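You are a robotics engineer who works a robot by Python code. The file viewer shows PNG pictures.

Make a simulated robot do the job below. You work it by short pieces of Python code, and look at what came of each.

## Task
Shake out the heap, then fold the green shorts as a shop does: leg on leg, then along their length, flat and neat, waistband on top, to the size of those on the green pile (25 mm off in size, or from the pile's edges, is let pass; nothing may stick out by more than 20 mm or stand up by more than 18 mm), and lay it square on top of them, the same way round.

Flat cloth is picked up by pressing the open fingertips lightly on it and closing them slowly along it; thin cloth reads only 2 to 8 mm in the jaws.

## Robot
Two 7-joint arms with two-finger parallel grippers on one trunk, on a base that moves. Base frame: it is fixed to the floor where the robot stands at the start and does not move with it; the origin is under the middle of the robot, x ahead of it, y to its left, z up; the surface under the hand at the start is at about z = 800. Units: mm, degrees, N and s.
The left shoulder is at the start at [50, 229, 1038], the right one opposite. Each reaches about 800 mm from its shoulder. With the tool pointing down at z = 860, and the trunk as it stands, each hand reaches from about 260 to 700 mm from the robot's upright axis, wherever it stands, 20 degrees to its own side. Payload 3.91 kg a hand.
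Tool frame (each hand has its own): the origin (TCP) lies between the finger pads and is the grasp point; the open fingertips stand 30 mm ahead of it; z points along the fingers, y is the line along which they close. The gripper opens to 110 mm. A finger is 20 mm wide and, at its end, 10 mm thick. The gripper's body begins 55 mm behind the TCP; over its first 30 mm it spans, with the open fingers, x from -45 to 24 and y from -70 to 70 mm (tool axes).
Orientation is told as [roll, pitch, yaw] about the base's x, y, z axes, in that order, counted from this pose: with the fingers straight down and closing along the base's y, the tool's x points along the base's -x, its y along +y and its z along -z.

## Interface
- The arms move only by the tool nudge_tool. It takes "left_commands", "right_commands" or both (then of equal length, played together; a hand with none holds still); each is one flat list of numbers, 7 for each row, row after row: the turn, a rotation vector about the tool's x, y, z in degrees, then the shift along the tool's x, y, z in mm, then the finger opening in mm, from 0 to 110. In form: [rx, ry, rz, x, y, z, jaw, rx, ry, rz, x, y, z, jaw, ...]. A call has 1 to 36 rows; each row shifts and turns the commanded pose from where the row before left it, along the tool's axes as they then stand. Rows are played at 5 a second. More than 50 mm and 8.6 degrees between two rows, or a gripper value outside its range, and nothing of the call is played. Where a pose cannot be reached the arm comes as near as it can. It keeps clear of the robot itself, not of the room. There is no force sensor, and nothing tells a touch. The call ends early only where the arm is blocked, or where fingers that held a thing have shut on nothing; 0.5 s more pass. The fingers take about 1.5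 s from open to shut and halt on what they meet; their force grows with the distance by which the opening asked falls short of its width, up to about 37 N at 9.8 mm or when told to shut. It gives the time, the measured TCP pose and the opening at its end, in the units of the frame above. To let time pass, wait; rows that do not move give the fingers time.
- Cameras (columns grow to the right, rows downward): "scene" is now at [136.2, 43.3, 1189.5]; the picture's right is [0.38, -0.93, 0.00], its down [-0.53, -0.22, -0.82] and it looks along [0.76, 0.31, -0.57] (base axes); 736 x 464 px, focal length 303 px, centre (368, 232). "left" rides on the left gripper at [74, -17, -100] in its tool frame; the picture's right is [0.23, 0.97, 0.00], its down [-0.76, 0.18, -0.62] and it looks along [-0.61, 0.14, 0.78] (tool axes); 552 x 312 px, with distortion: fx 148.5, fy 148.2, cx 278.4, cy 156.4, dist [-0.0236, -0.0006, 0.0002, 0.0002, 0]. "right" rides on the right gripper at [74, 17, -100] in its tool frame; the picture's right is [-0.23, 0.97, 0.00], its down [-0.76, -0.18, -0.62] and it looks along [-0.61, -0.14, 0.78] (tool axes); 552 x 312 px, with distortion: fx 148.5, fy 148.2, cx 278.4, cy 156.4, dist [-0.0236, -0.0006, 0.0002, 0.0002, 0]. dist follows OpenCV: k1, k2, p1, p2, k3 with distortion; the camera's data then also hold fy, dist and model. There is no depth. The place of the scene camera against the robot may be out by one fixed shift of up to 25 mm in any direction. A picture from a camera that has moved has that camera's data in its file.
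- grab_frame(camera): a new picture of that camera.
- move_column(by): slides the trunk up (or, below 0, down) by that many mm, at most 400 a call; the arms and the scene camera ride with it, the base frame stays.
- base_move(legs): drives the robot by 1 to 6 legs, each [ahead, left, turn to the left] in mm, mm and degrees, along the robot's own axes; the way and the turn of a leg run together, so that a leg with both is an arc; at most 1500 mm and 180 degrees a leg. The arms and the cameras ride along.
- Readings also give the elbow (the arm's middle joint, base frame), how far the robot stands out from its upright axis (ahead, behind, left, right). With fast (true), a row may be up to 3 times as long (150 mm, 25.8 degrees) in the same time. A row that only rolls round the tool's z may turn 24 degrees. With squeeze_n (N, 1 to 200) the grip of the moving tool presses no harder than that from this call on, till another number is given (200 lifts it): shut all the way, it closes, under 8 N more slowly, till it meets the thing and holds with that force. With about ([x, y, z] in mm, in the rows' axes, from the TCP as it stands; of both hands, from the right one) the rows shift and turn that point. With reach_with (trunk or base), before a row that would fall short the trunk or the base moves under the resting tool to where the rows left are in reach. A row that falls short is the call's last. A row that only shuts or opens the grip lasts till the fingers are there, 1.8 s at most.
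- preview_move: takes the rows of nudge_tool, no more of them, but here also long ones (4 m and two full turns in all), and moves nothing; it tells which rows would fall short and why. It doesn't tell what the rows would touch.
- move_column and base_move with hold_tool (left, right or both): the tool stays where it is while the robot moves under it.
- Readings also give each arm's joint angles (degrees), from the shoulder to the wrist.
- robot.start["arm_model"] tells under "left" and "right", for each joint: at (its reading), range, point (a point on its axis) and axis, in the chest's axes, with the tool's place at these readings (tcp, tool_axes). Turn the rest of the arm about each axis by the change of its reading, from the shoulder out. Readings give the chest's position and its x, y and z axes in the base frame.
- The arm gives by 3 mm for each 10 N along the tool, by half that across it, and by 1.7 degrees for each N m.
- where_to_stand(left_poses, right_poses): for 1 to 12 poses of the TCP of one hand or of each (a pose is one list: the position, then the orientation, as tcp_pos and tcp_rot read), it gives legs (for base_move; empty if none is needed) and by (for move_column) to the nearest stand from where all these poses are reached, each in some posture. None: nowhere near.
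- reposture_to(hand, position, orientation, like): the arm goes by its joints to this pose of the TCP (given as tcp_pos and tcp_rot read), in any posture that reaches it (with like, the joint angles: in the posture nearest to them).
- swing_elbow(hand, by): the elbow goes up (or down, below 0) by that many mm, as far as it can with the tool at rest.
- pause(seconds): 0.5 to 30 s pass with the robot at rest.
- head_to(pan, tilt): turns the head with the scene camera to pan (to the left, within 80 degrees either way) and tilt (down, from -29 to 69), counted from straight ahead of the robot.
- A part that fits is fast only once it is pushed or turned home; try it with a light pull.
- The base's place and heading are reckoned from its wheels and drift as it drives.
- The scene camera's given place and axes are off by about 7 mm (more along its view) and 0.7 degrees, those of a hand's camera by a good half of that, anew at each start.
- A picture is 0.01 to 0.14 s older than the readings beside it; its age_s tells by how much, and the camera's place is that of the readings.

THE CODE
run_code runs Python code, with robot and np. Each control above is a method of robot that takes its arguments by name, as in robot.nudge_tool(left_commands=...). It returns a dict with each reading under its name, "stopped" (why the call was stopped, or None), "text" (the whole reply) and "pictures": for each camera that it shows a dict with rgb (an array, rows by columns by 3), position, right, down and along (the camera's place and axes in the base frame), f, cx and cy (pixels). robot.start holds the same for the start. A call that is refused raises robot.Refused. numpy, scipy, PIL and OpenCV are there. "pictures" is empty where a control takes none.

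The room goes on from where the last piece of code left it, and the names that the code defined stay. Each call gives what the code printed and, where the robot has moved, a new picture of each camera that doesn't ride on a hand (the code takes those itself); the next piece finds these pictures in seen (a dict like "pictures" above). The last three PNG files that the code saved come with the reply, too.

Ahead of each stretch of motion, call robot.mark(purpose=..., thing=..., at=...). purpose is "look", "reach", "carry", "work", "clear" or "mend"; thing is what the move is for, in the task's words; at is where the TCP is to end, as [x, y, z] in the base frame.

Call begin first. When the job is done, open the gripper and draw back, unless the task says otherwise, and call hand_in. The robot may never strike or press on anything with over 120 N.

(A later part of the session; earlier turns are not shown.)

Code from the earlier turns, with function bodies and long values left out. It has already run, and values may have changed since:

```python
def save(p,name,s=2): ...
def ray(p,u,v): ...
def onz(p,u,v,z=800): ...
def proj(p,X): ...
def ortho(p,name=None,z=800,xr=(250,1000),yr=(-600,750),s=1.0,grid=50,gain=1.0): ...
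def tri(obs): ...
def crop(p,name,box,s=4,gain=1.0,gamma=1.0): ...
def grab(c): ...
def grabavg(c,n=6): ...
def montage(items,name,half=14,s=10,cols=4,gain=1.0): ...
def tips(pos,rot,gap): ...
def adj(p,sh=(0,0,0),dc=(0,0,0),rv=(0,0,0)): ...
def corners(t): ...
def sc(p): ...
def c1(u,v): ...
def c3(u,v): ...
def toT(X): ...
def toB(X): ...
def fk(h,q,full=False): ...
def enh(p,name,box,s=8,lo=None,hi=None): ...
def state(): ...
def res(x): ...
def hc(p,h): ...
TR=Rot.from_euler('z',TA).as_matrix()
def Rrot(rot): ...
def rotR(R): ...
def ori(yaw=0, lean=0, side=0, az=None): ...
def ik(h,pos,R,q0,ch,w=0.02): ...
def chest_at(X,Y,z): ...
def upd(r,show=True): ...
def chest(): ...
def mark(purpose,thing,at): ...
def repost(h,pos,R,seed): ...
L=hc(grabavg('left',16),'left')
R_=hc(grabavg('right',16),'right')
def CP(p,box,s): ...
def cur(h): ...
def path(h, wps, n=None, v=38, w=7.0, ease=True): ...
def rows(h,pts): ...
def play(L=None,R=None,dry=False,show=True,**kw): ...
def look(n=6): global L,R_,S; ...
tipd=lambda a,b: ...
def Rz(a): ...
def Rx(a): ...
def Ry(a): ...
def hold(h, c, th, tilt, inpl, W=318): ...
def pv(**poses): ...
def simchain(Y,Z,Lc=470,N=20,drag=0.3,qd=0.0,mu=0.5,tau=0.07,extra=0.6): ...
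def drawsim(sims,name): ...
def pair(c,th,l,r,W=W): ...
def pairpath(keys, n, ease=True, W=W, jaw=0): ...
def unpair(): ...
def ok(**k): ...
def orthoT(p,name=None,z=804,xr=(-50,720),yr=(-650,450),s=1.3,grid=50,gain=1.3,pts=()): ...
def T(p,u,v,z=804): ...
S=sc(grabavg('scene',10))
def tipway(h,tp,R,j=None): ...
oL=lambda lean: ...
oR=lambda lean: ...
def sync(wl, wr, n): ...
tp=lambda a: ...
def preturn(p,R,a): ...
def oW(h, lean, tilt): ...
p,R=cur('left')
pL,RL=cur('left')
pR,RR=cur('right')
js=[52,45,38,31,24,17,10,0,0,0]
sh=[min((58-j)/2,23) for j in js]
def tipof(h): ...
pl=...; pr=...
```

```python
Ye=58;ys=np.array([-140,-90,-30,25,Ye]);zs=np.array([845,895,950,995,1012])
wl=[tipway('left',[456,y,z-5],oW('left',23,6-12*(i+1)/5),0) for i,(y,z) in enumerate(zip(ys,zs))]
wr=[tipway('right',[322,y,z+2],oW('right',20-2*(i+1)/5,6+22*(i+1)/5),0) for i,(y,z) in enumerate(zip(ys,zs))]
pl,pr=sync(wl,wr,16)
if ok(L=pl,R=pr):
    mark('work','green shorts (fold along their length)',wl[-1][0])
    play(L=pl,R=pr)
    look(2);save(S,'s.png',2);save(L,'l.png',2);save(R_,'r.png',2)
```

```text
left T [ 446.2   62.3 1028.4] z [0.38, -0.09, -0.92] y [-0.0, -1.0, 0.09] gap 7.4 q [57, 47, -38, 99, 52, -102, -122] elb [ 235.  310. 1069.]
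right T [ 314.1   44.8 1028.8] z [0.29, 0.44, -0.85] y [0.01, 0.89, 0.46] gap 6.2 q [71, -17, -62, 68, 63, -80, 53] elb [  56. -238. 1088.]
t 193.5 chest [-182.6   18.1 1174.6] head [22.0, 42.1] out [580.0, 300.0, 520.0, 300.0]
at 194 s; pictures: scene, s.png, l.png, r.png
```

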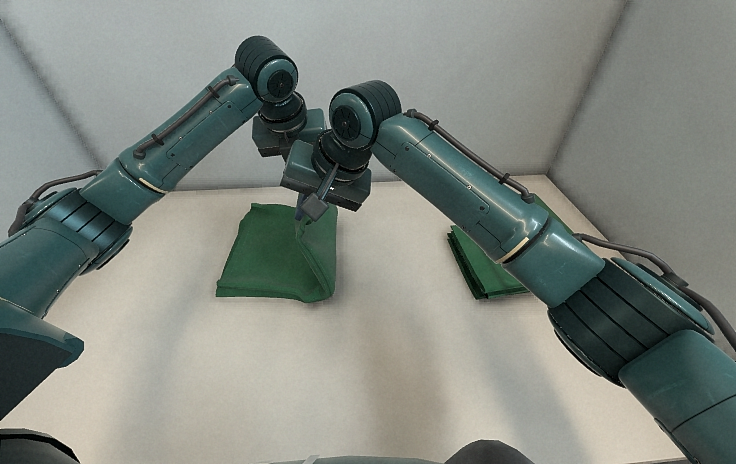

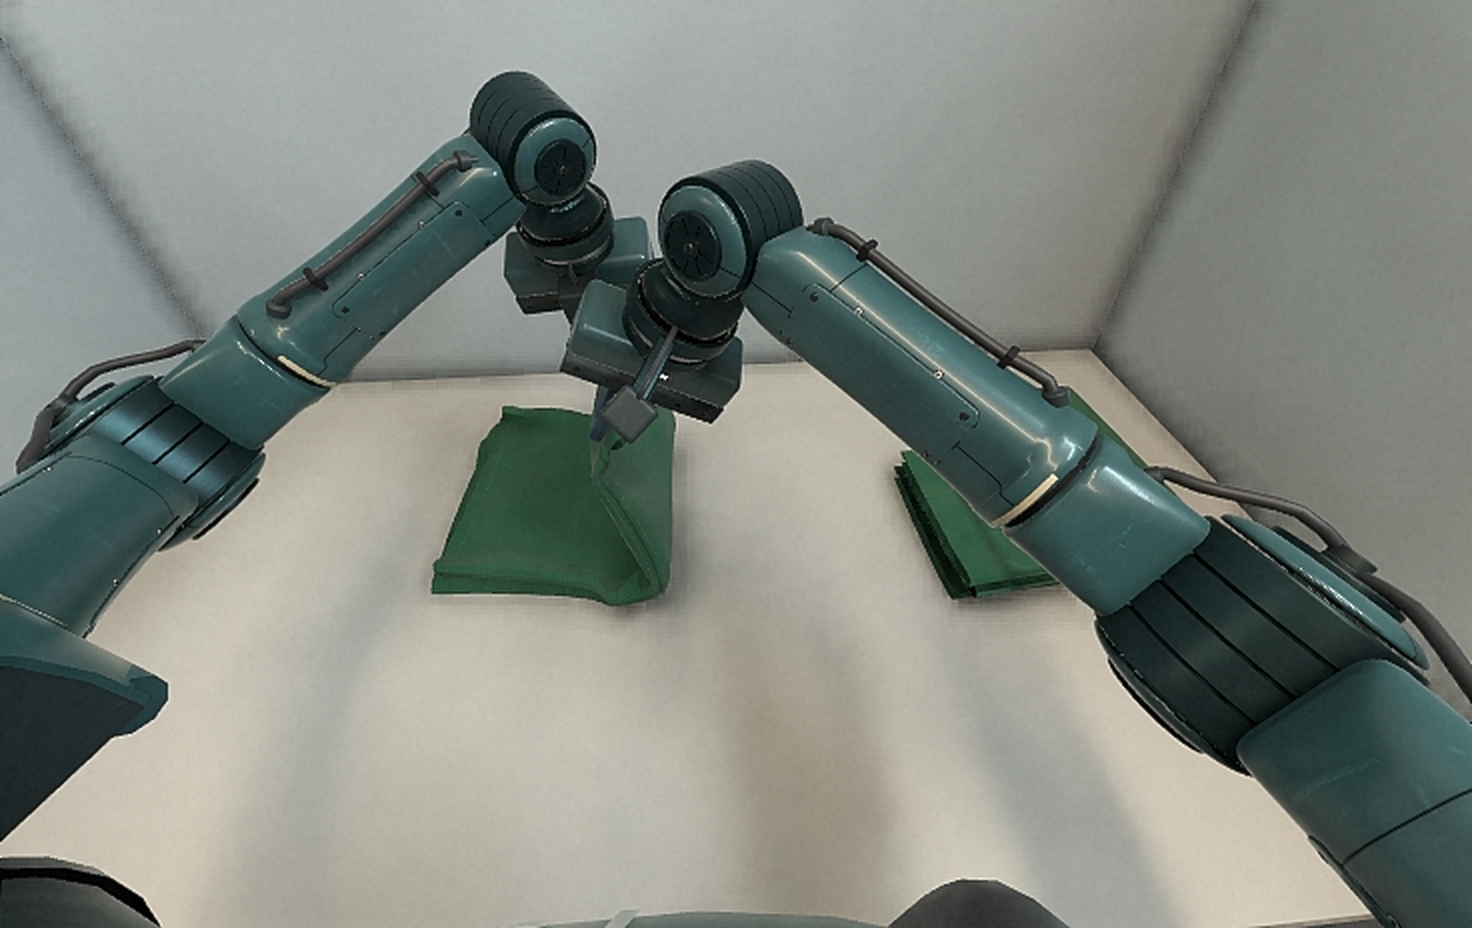

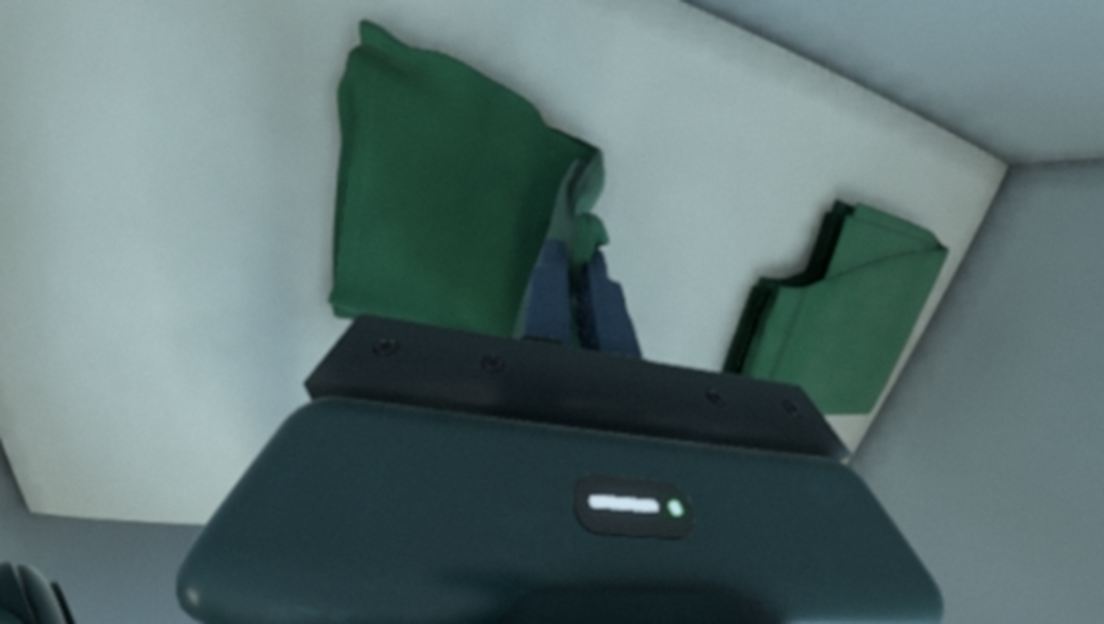

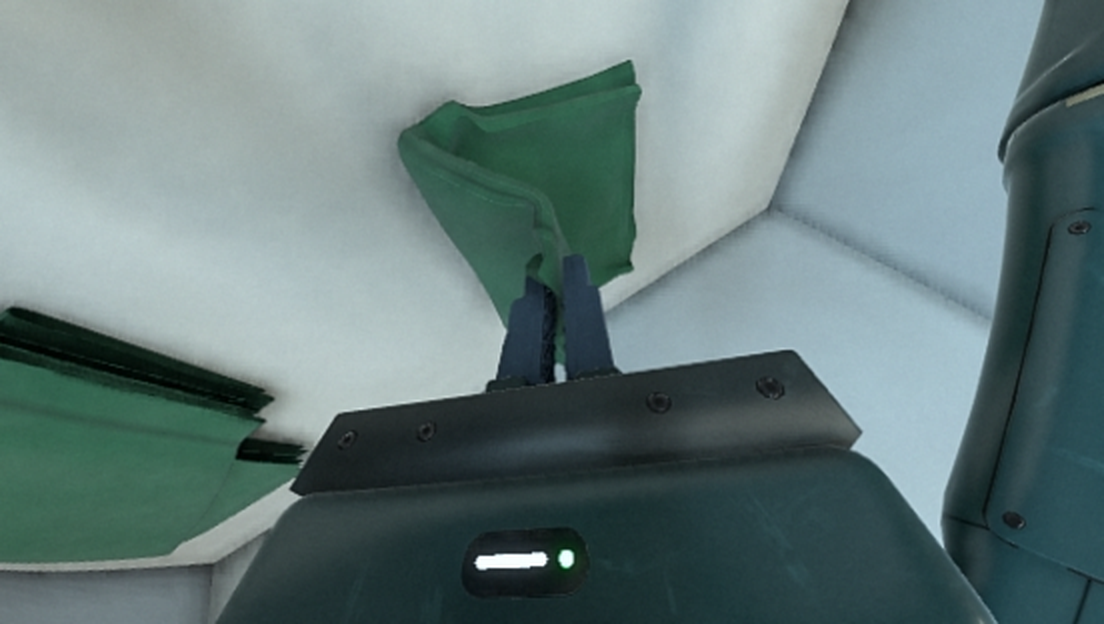

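```python
print('hem inner bottom',T(S,432/2,593/2),T(R_,631/2,61/2),'top',T(S,434/2,562/2,814),'outer top',T(S,503/2,407/2,815),T(L,362/2,21/2,815))
mark('work','green shorts (fold along their length)',[445,285,855])
r=upd(robot.base_move(legs=[[-8,56,35]],hold_tool='both'))
r=upd(robot.head_to(pan=4,tilt=41),False)
look(4);save(S,'s.png',2);orthoT(L,'o1.png',xr=(250,680),yr=(-50,400),s=2,z=810,gain=1.7)
print('hem inner bottom',T(R_,631/2,61/2))
```

```text
hem inner bottom [326.1 255.8 804. ] [331.3 267.8 804. ] top [357.7 258.9 814. ] outer top [616.9 237.3 815. ] [609.  229.8 815. ]
left T [ 447.6   55.5 1028.2] z [0.38, -0.09, -0.92] y [-0.01, -1.0, 0.1] gap 7.4 q [81, -16, -56, 40, 46, -84, -140] elb [ 141.  250. 1138.]
right T [ 315.5   39.8 1028.3] z [0.3, 0.44, -0.85] y [0.01, 0.88, 0.47] gap 6.2 q [56, 35, -45, 112, 64, -89, 72] elb [ 146. -280. 1042.]
t 199.2 chest [-180.3   74.5 1174.4] head [22.0, 42.1] out [670.0, 300.0, 300.0, 470.0]
hem inner bottom [333.6 263.2 804. ]
at 200 s; pictures: scene, s.png, o1.png
```

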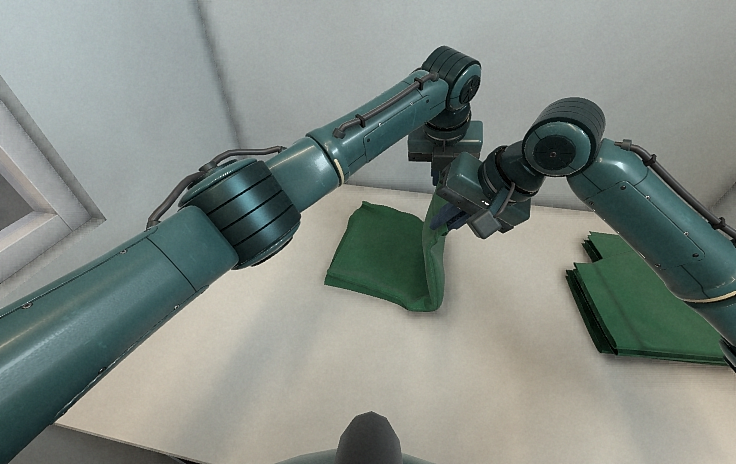

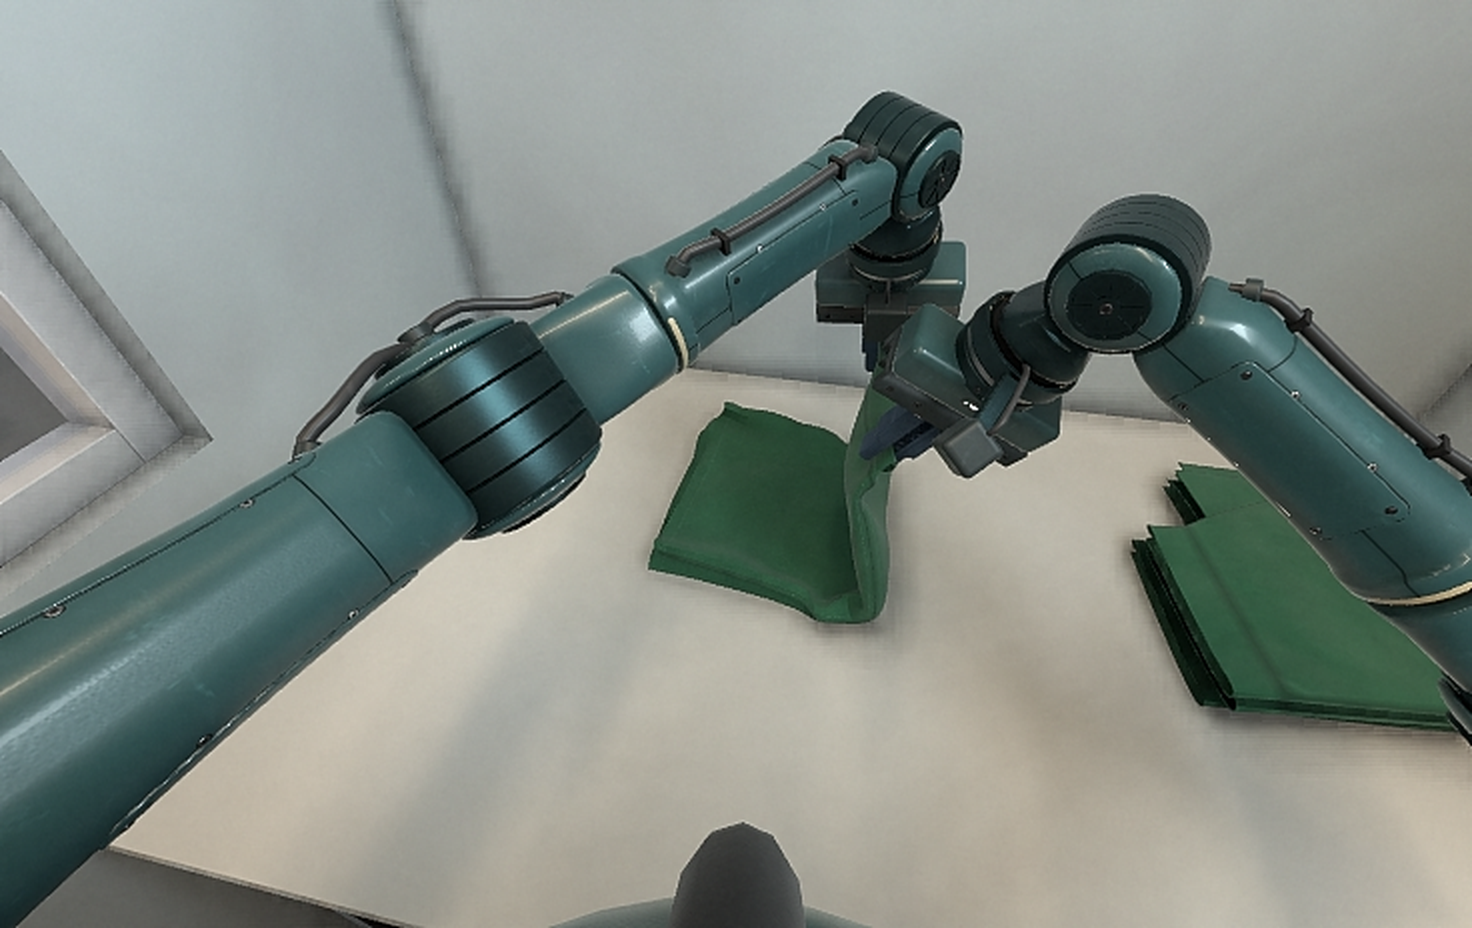

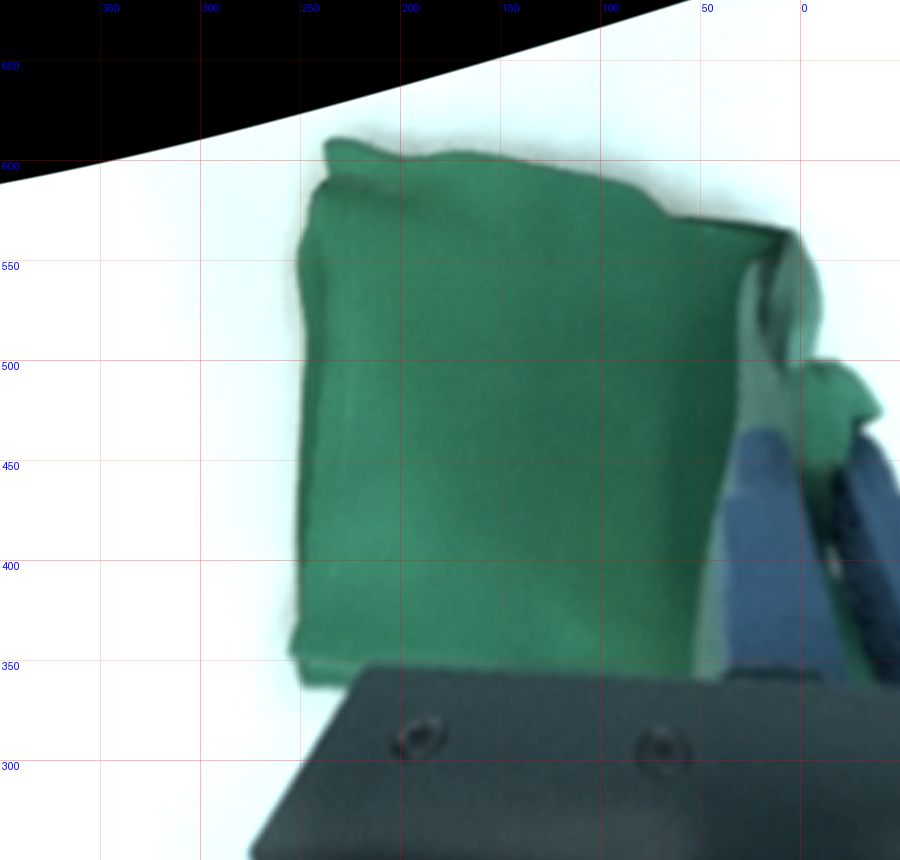

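```python
print(tipof('left'),tipof('right'))
ys=np.array([110,175,235,268,281]);zs=np.array([962,902,850,828,822])
good=False
for tl_e,tr_e in((-12,15),(-12,22),(-8,28)):
    wl=[tipway('left',[457,y,z-5],oW('left',22,-6+(tl_e+6)*(i+1)/5),0) for i,(y,z) in enumerate(zip(ys,zs))]
    wr=[tipway('right',[323,y,z+2],oW('right',18,28+(tr_e-28)*min(1,(i+1)/3)),0) for i,(y,z) in enumerate(zip(ys,zs))]
    pl,pr=sync(wl,wr,16)
    if ok(L=pl,R=pr): good=True;print(tl_e,tr_e);break
if good:
    mark('work','green shorts (fold along their length)',wl[-1][0])
    play(L=pl,R=pr)
    look(4);save(S,'s.png',2);save(L,'l.png',2);save(R_,'r.png',2)
```

```text
[ 458.9   53.  1000.5] [ 324.3   53.9 1002.8]
-12 15
left T [446.  286.6 845.1] z [0.37, -0.19, -0.91] y [-0.0, -0.98, 0.21] gap 7.8 q [57, 16, -52, 55, 52, -67, -159] elb [  88.  411. 1022.]
right T [314.  273.2 852.3] z [0.31, 0.25, -0.92] y [0.0, 0.97, 0.26] gap 6.6 q [57, -7, -70, 65, 37, -76, 76] elb [ 149.  -54. 1013.]
t 204.1 chest [-180.7   74.6 1174.9] head [4.0, 41.1] out [710.0, 300.0, 370.0, 300.0]
at 204 s; pictures: scene, s.png, l.png, r.png
```

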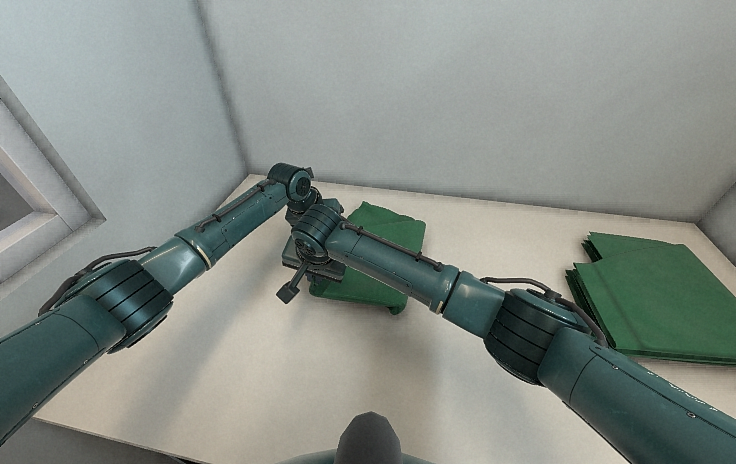

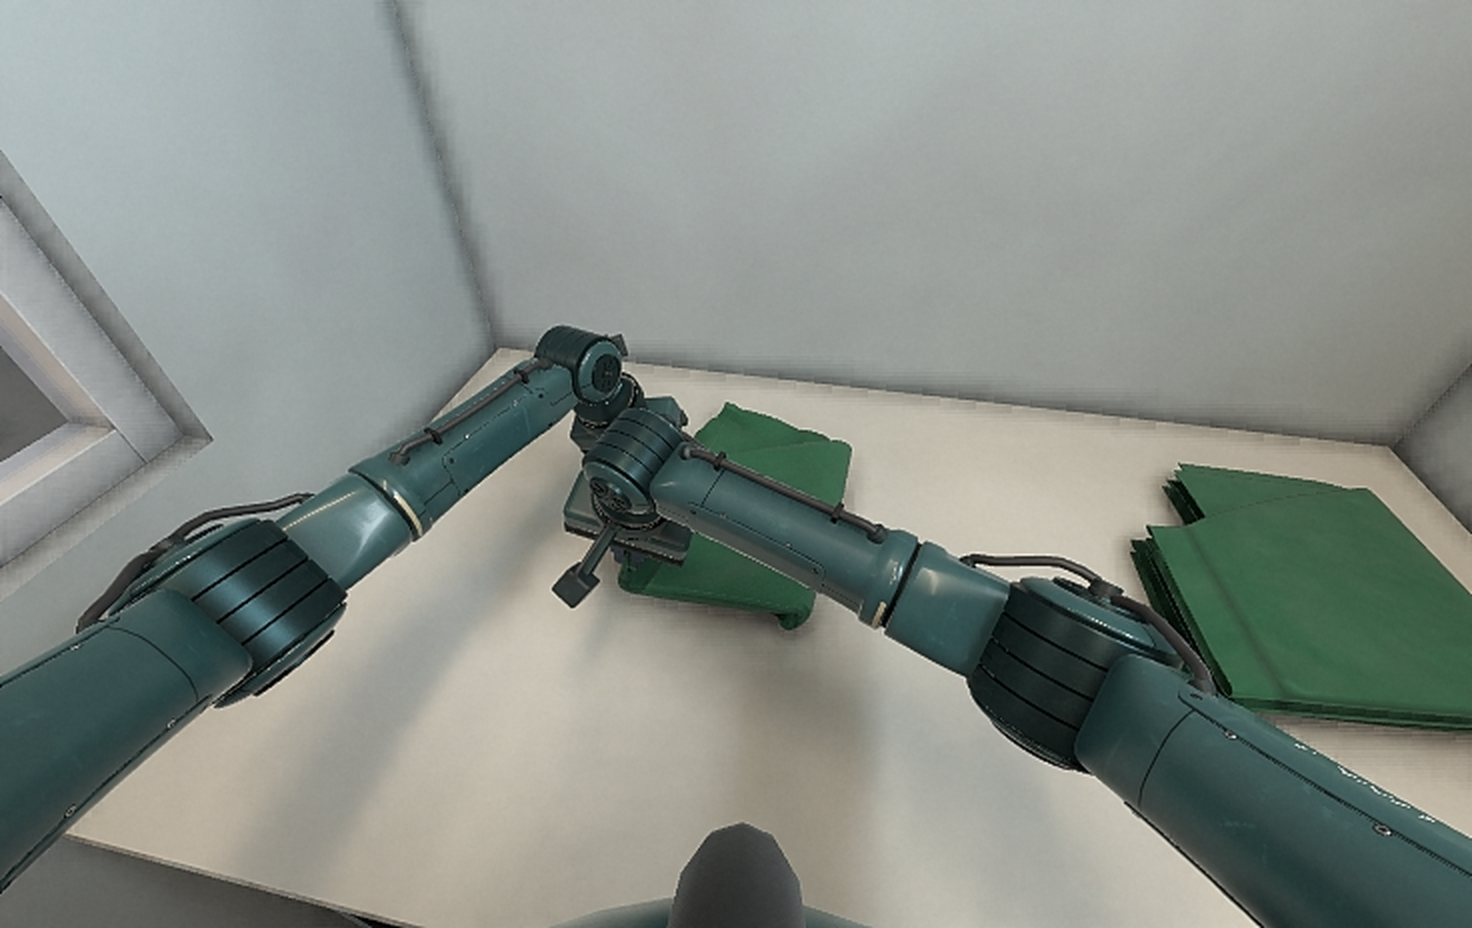

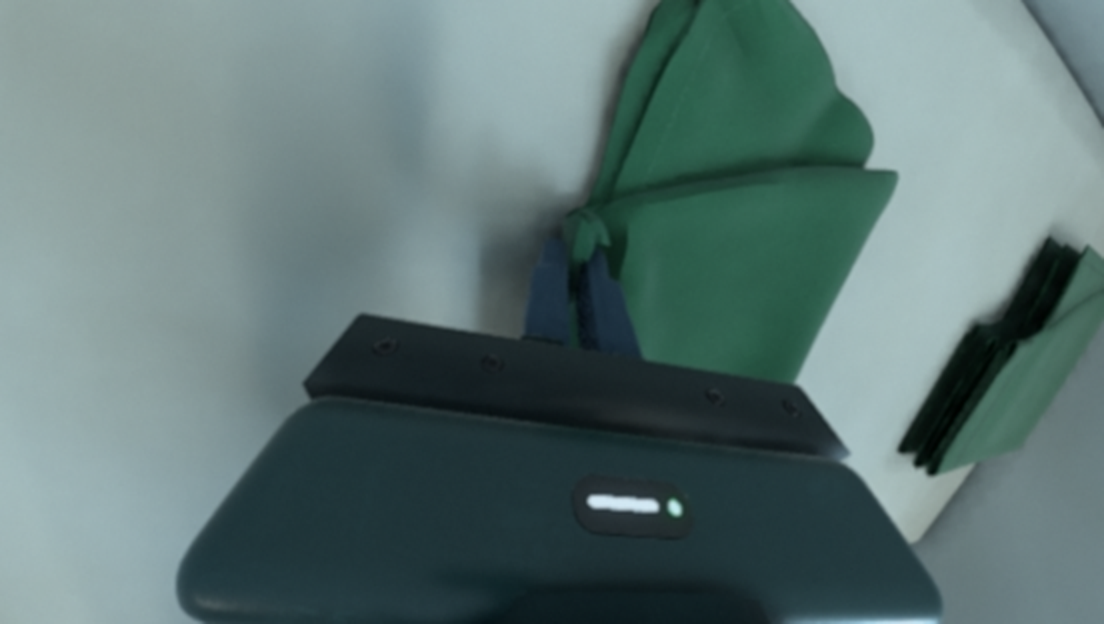

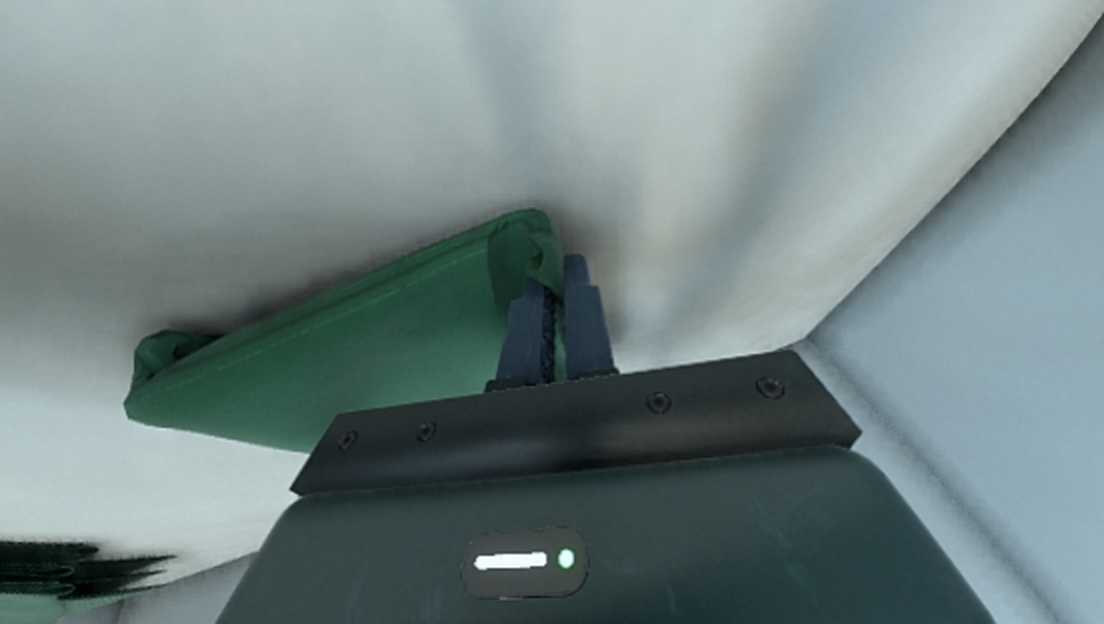

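```python
look(8)
enh(S,'c1.png',(295,190,445,330),s=8);enh(R_,'c2.png',(50,90,310,240),s=5);enh(L,'c3.png',(270,0,470,200),s=5)
X,e=tri([(S,852/2,445/2),(L,897/2,173/2)]);print('far fold corner',toT(X),e)
```

```text
far fold corner [559.   58.5 818.7] [2.3 2.3]
at 204 s; pictures: c1.png, c2.png, c3.png
```

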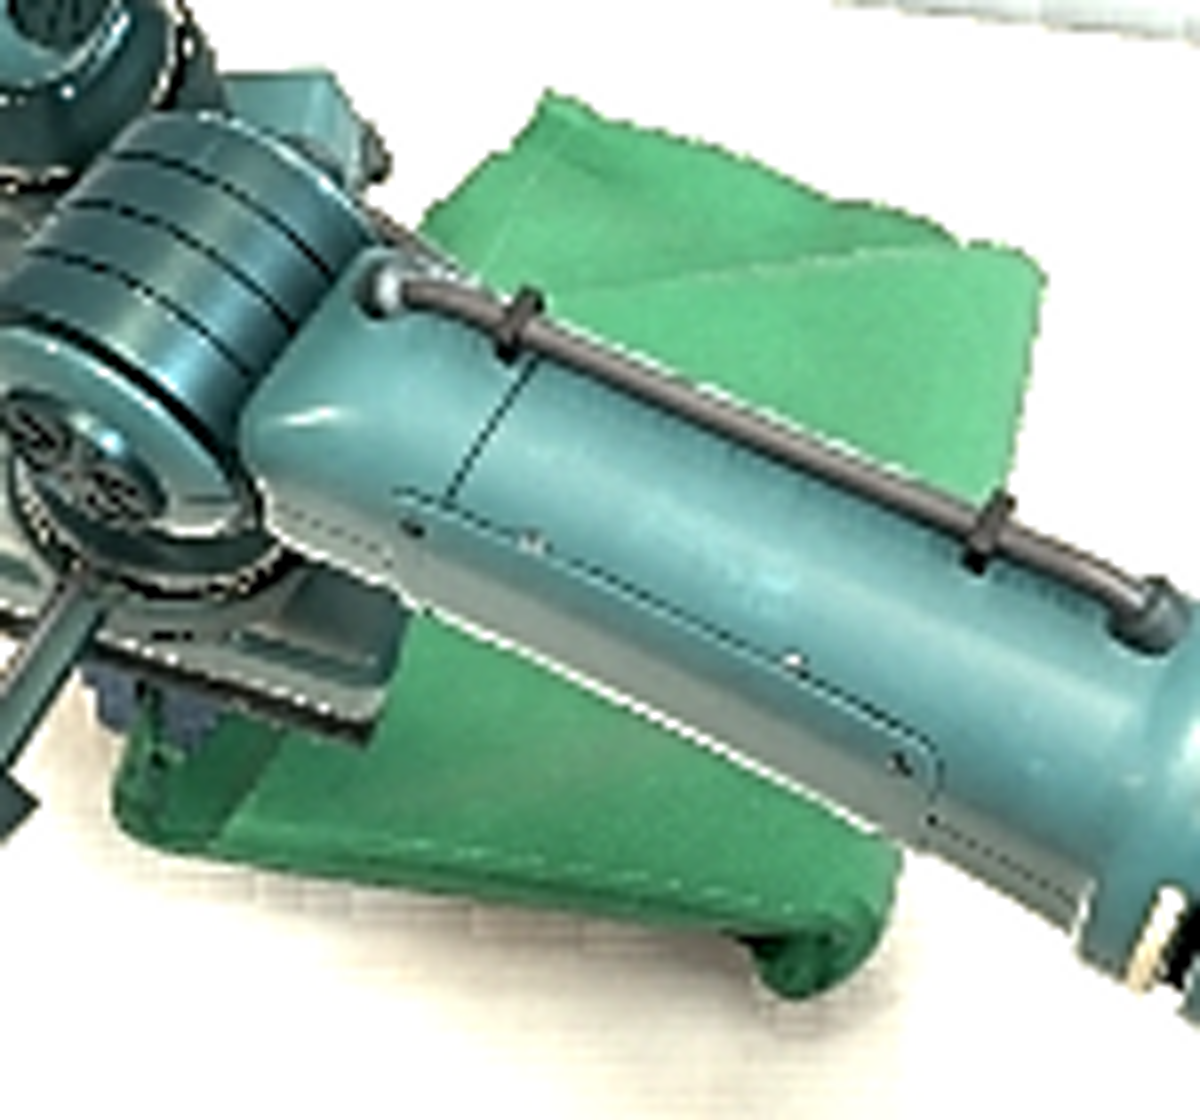

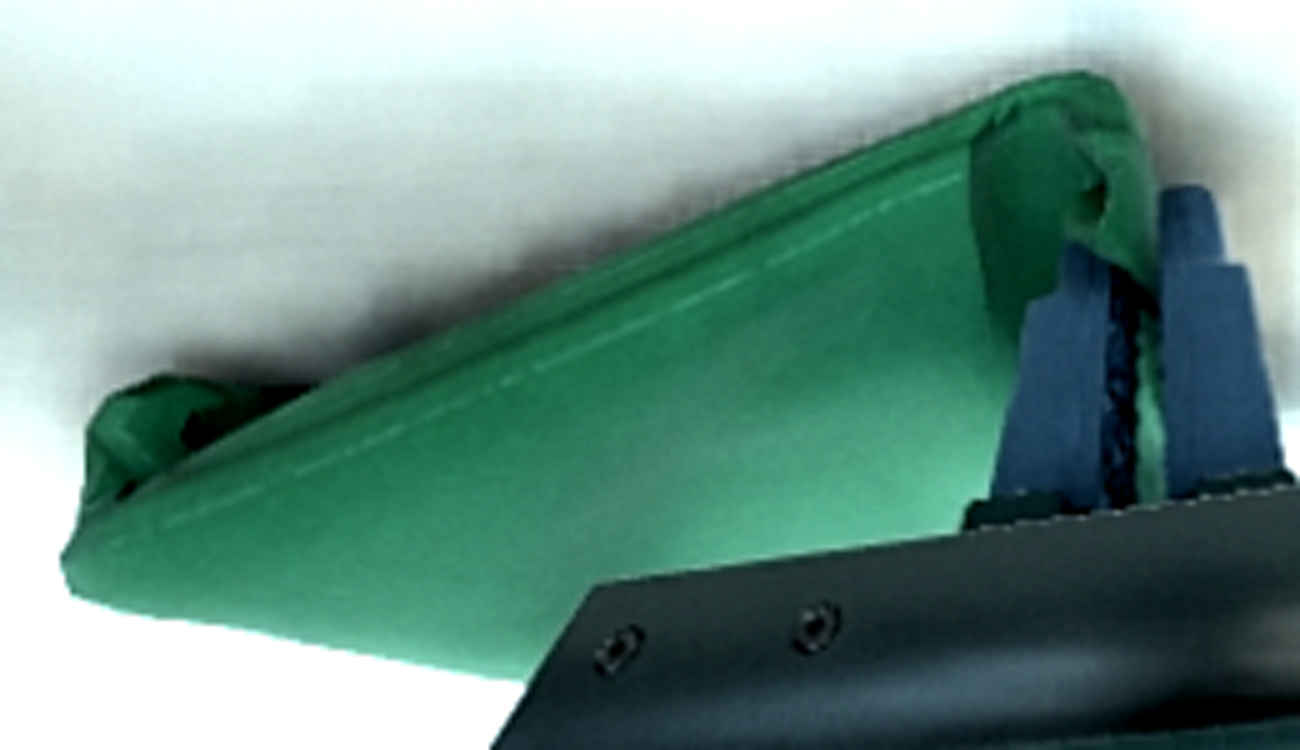

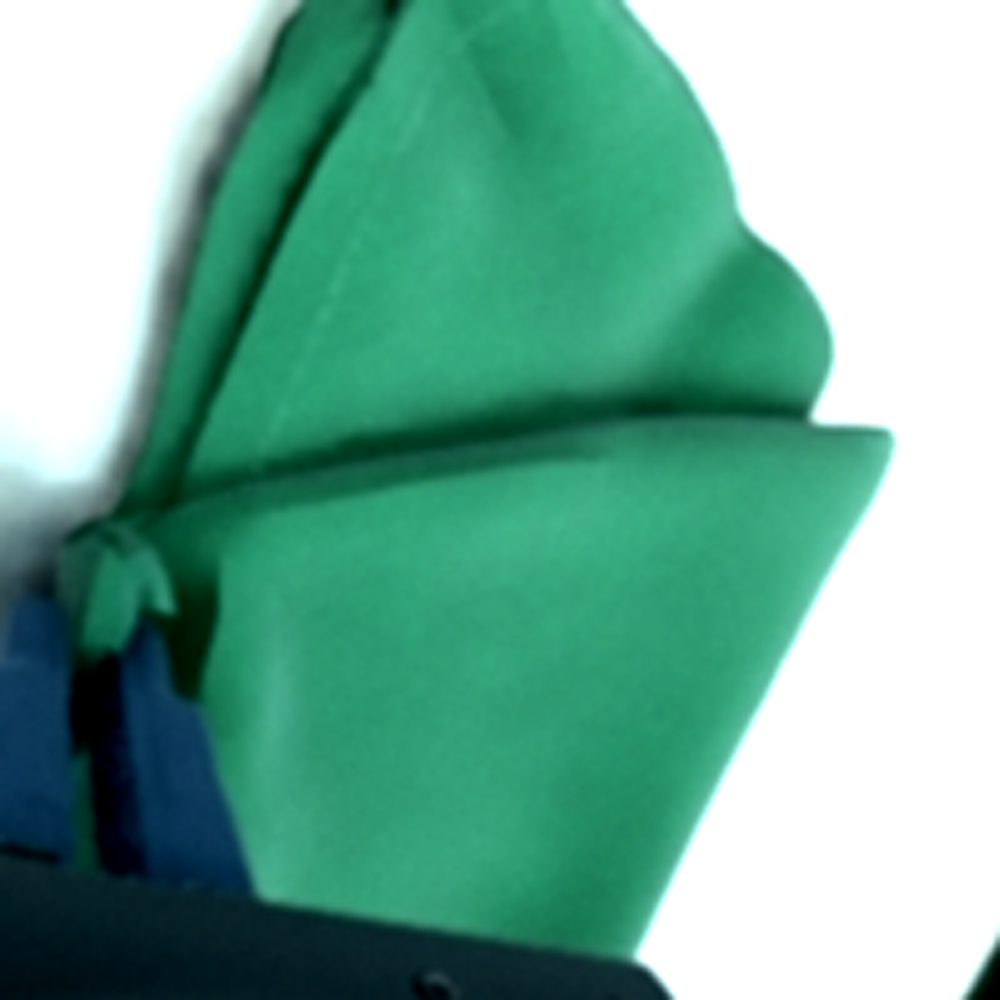

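```python
tL=tipof('left');tR=tipof('right')
wl=[tipway('left',tL+d,oW('left',22,t),j) for d,t,j in(([0,10,1],-12,28),([0,23,2],-12,54),([0,40,10],-12,60),([-2,52,45],-8,64),([0,55,120],0,64))]
wr=[tipway('right',tR+d,oW('right',18,t),j) for d,t,j in(([0,10,3],15,28),([0,23,7],15,54),([0,40,13],15,60),([-2,50,45],15,64),([-10,45,115],15,64))]
pl,pr=sync(wl,wr,14)
if ok(L=pl,R=pr):
    mark('clear','green shorts',wl[-1][0])
    play(L=pl,R=pr)
    look(6);save(S,'s.png',2);save(L,'l.png',2);save(R_,'r.png',2)
```

```text
left T [445.2 335.6 965.6] z [0.37, 0.0, -0.93] y [0.0, -1.0, 0.0] gap 64.0 q [68, 21, -54, 64, 50, -84, -156] elb [ 101.  442. 1076.]
right T [303.7 318.1 967.2] z [0.31, 0.24, -0.92] y [-0.0, 0.97, 0.26] gap 64.0 q [68, -16, -64, 63, 41, -87, 77] elb [ 159.   -8. 1072.]
t 207.4 chest [-180.5   75.  1174.6] head [4.0, 41.1] out [710.0, 300.0, 400.0, 300.0]
at 207 s; pictures: scene, s.png, l.png, r.png
```

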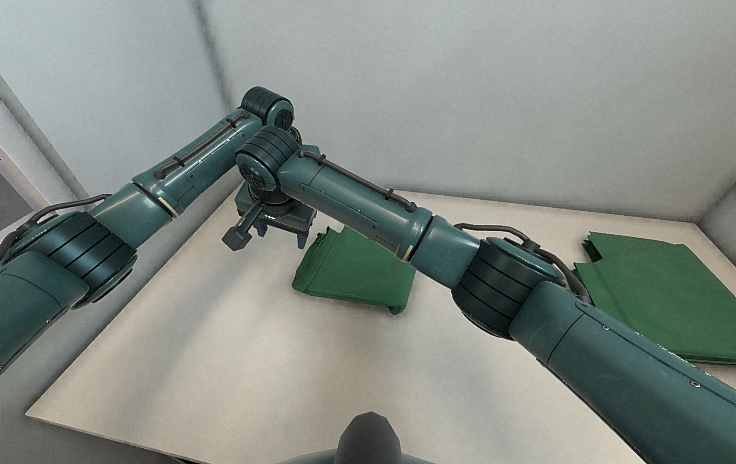

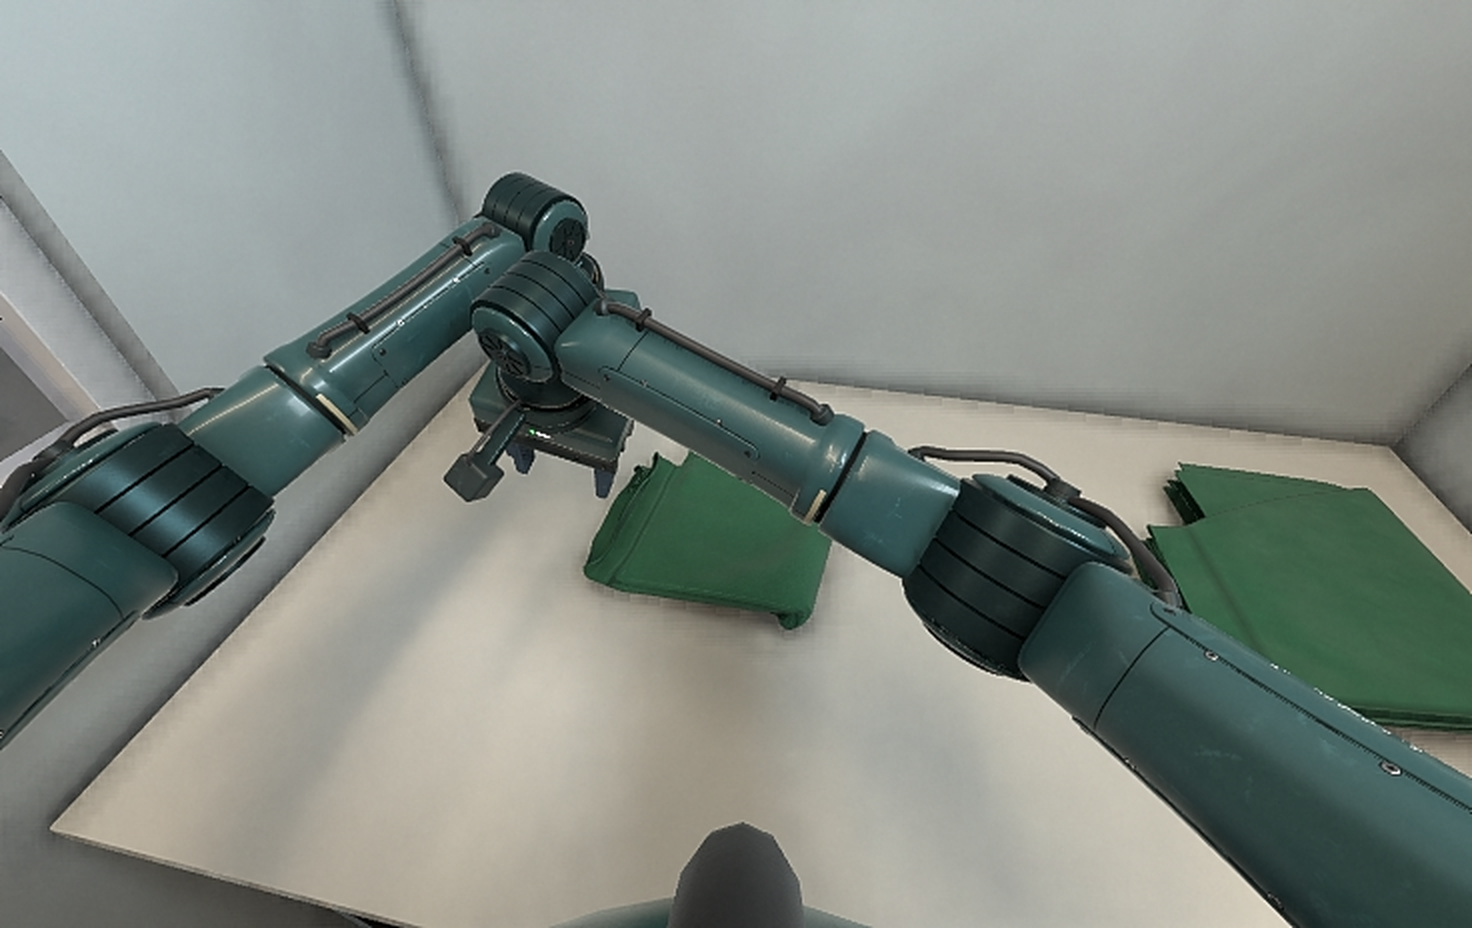

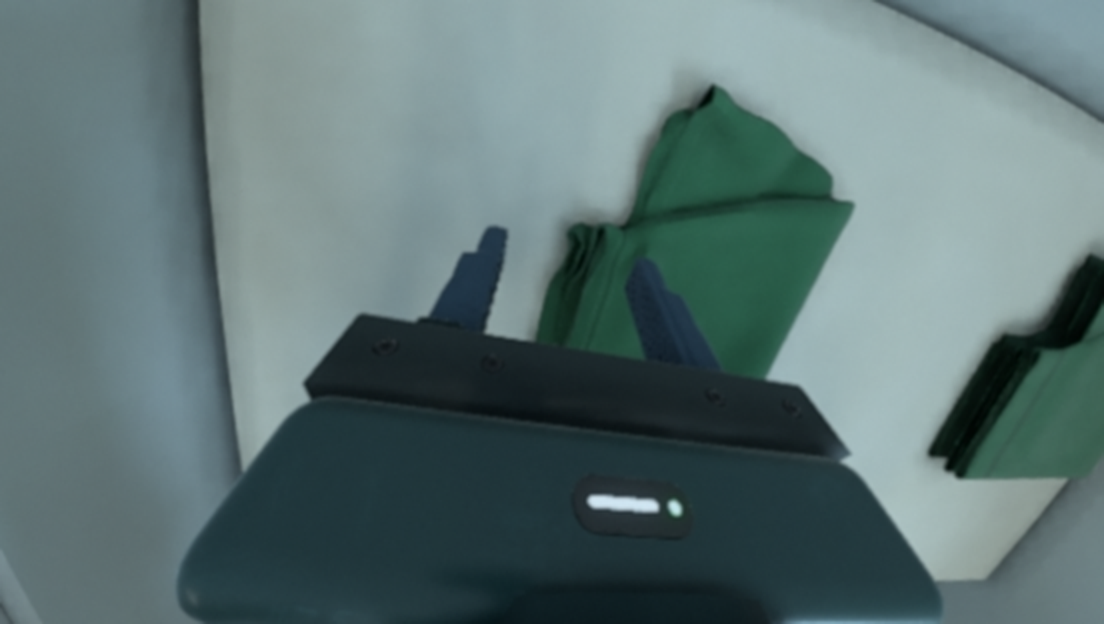

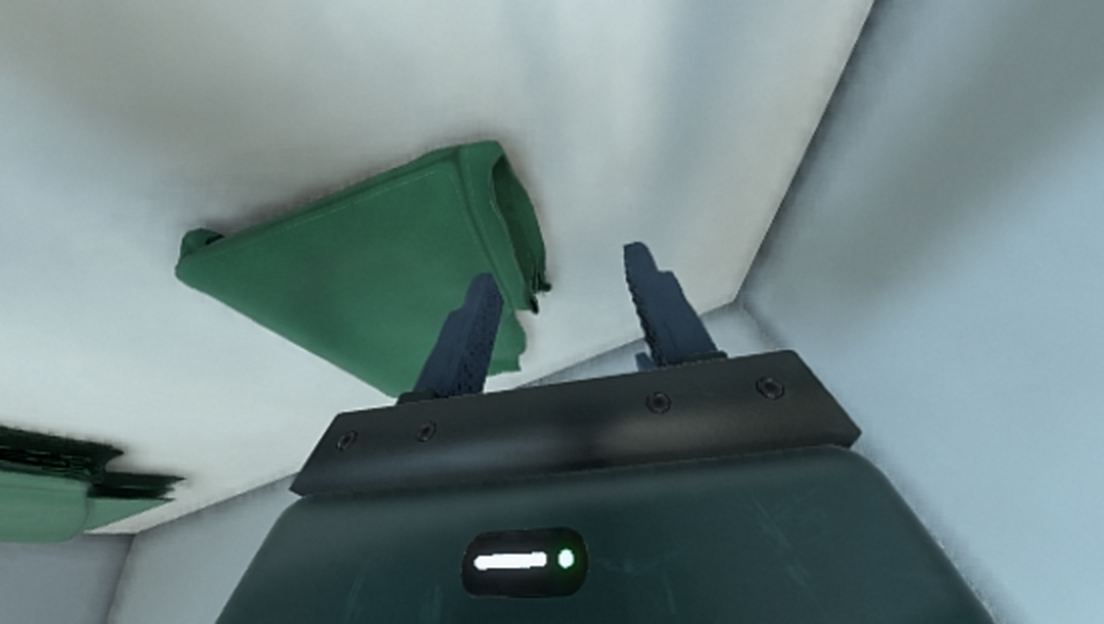

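```python
look(12)
enh(S,'c1.png',(280,215,430,325),s=9);enh(R_,'c2.png',(80,55,290,205),s=6);enh(L,'c3.png',(255,30,440,195),s=7)
```

```text
at 207 s; pictures: c1.png, c2.png, c3.png
```

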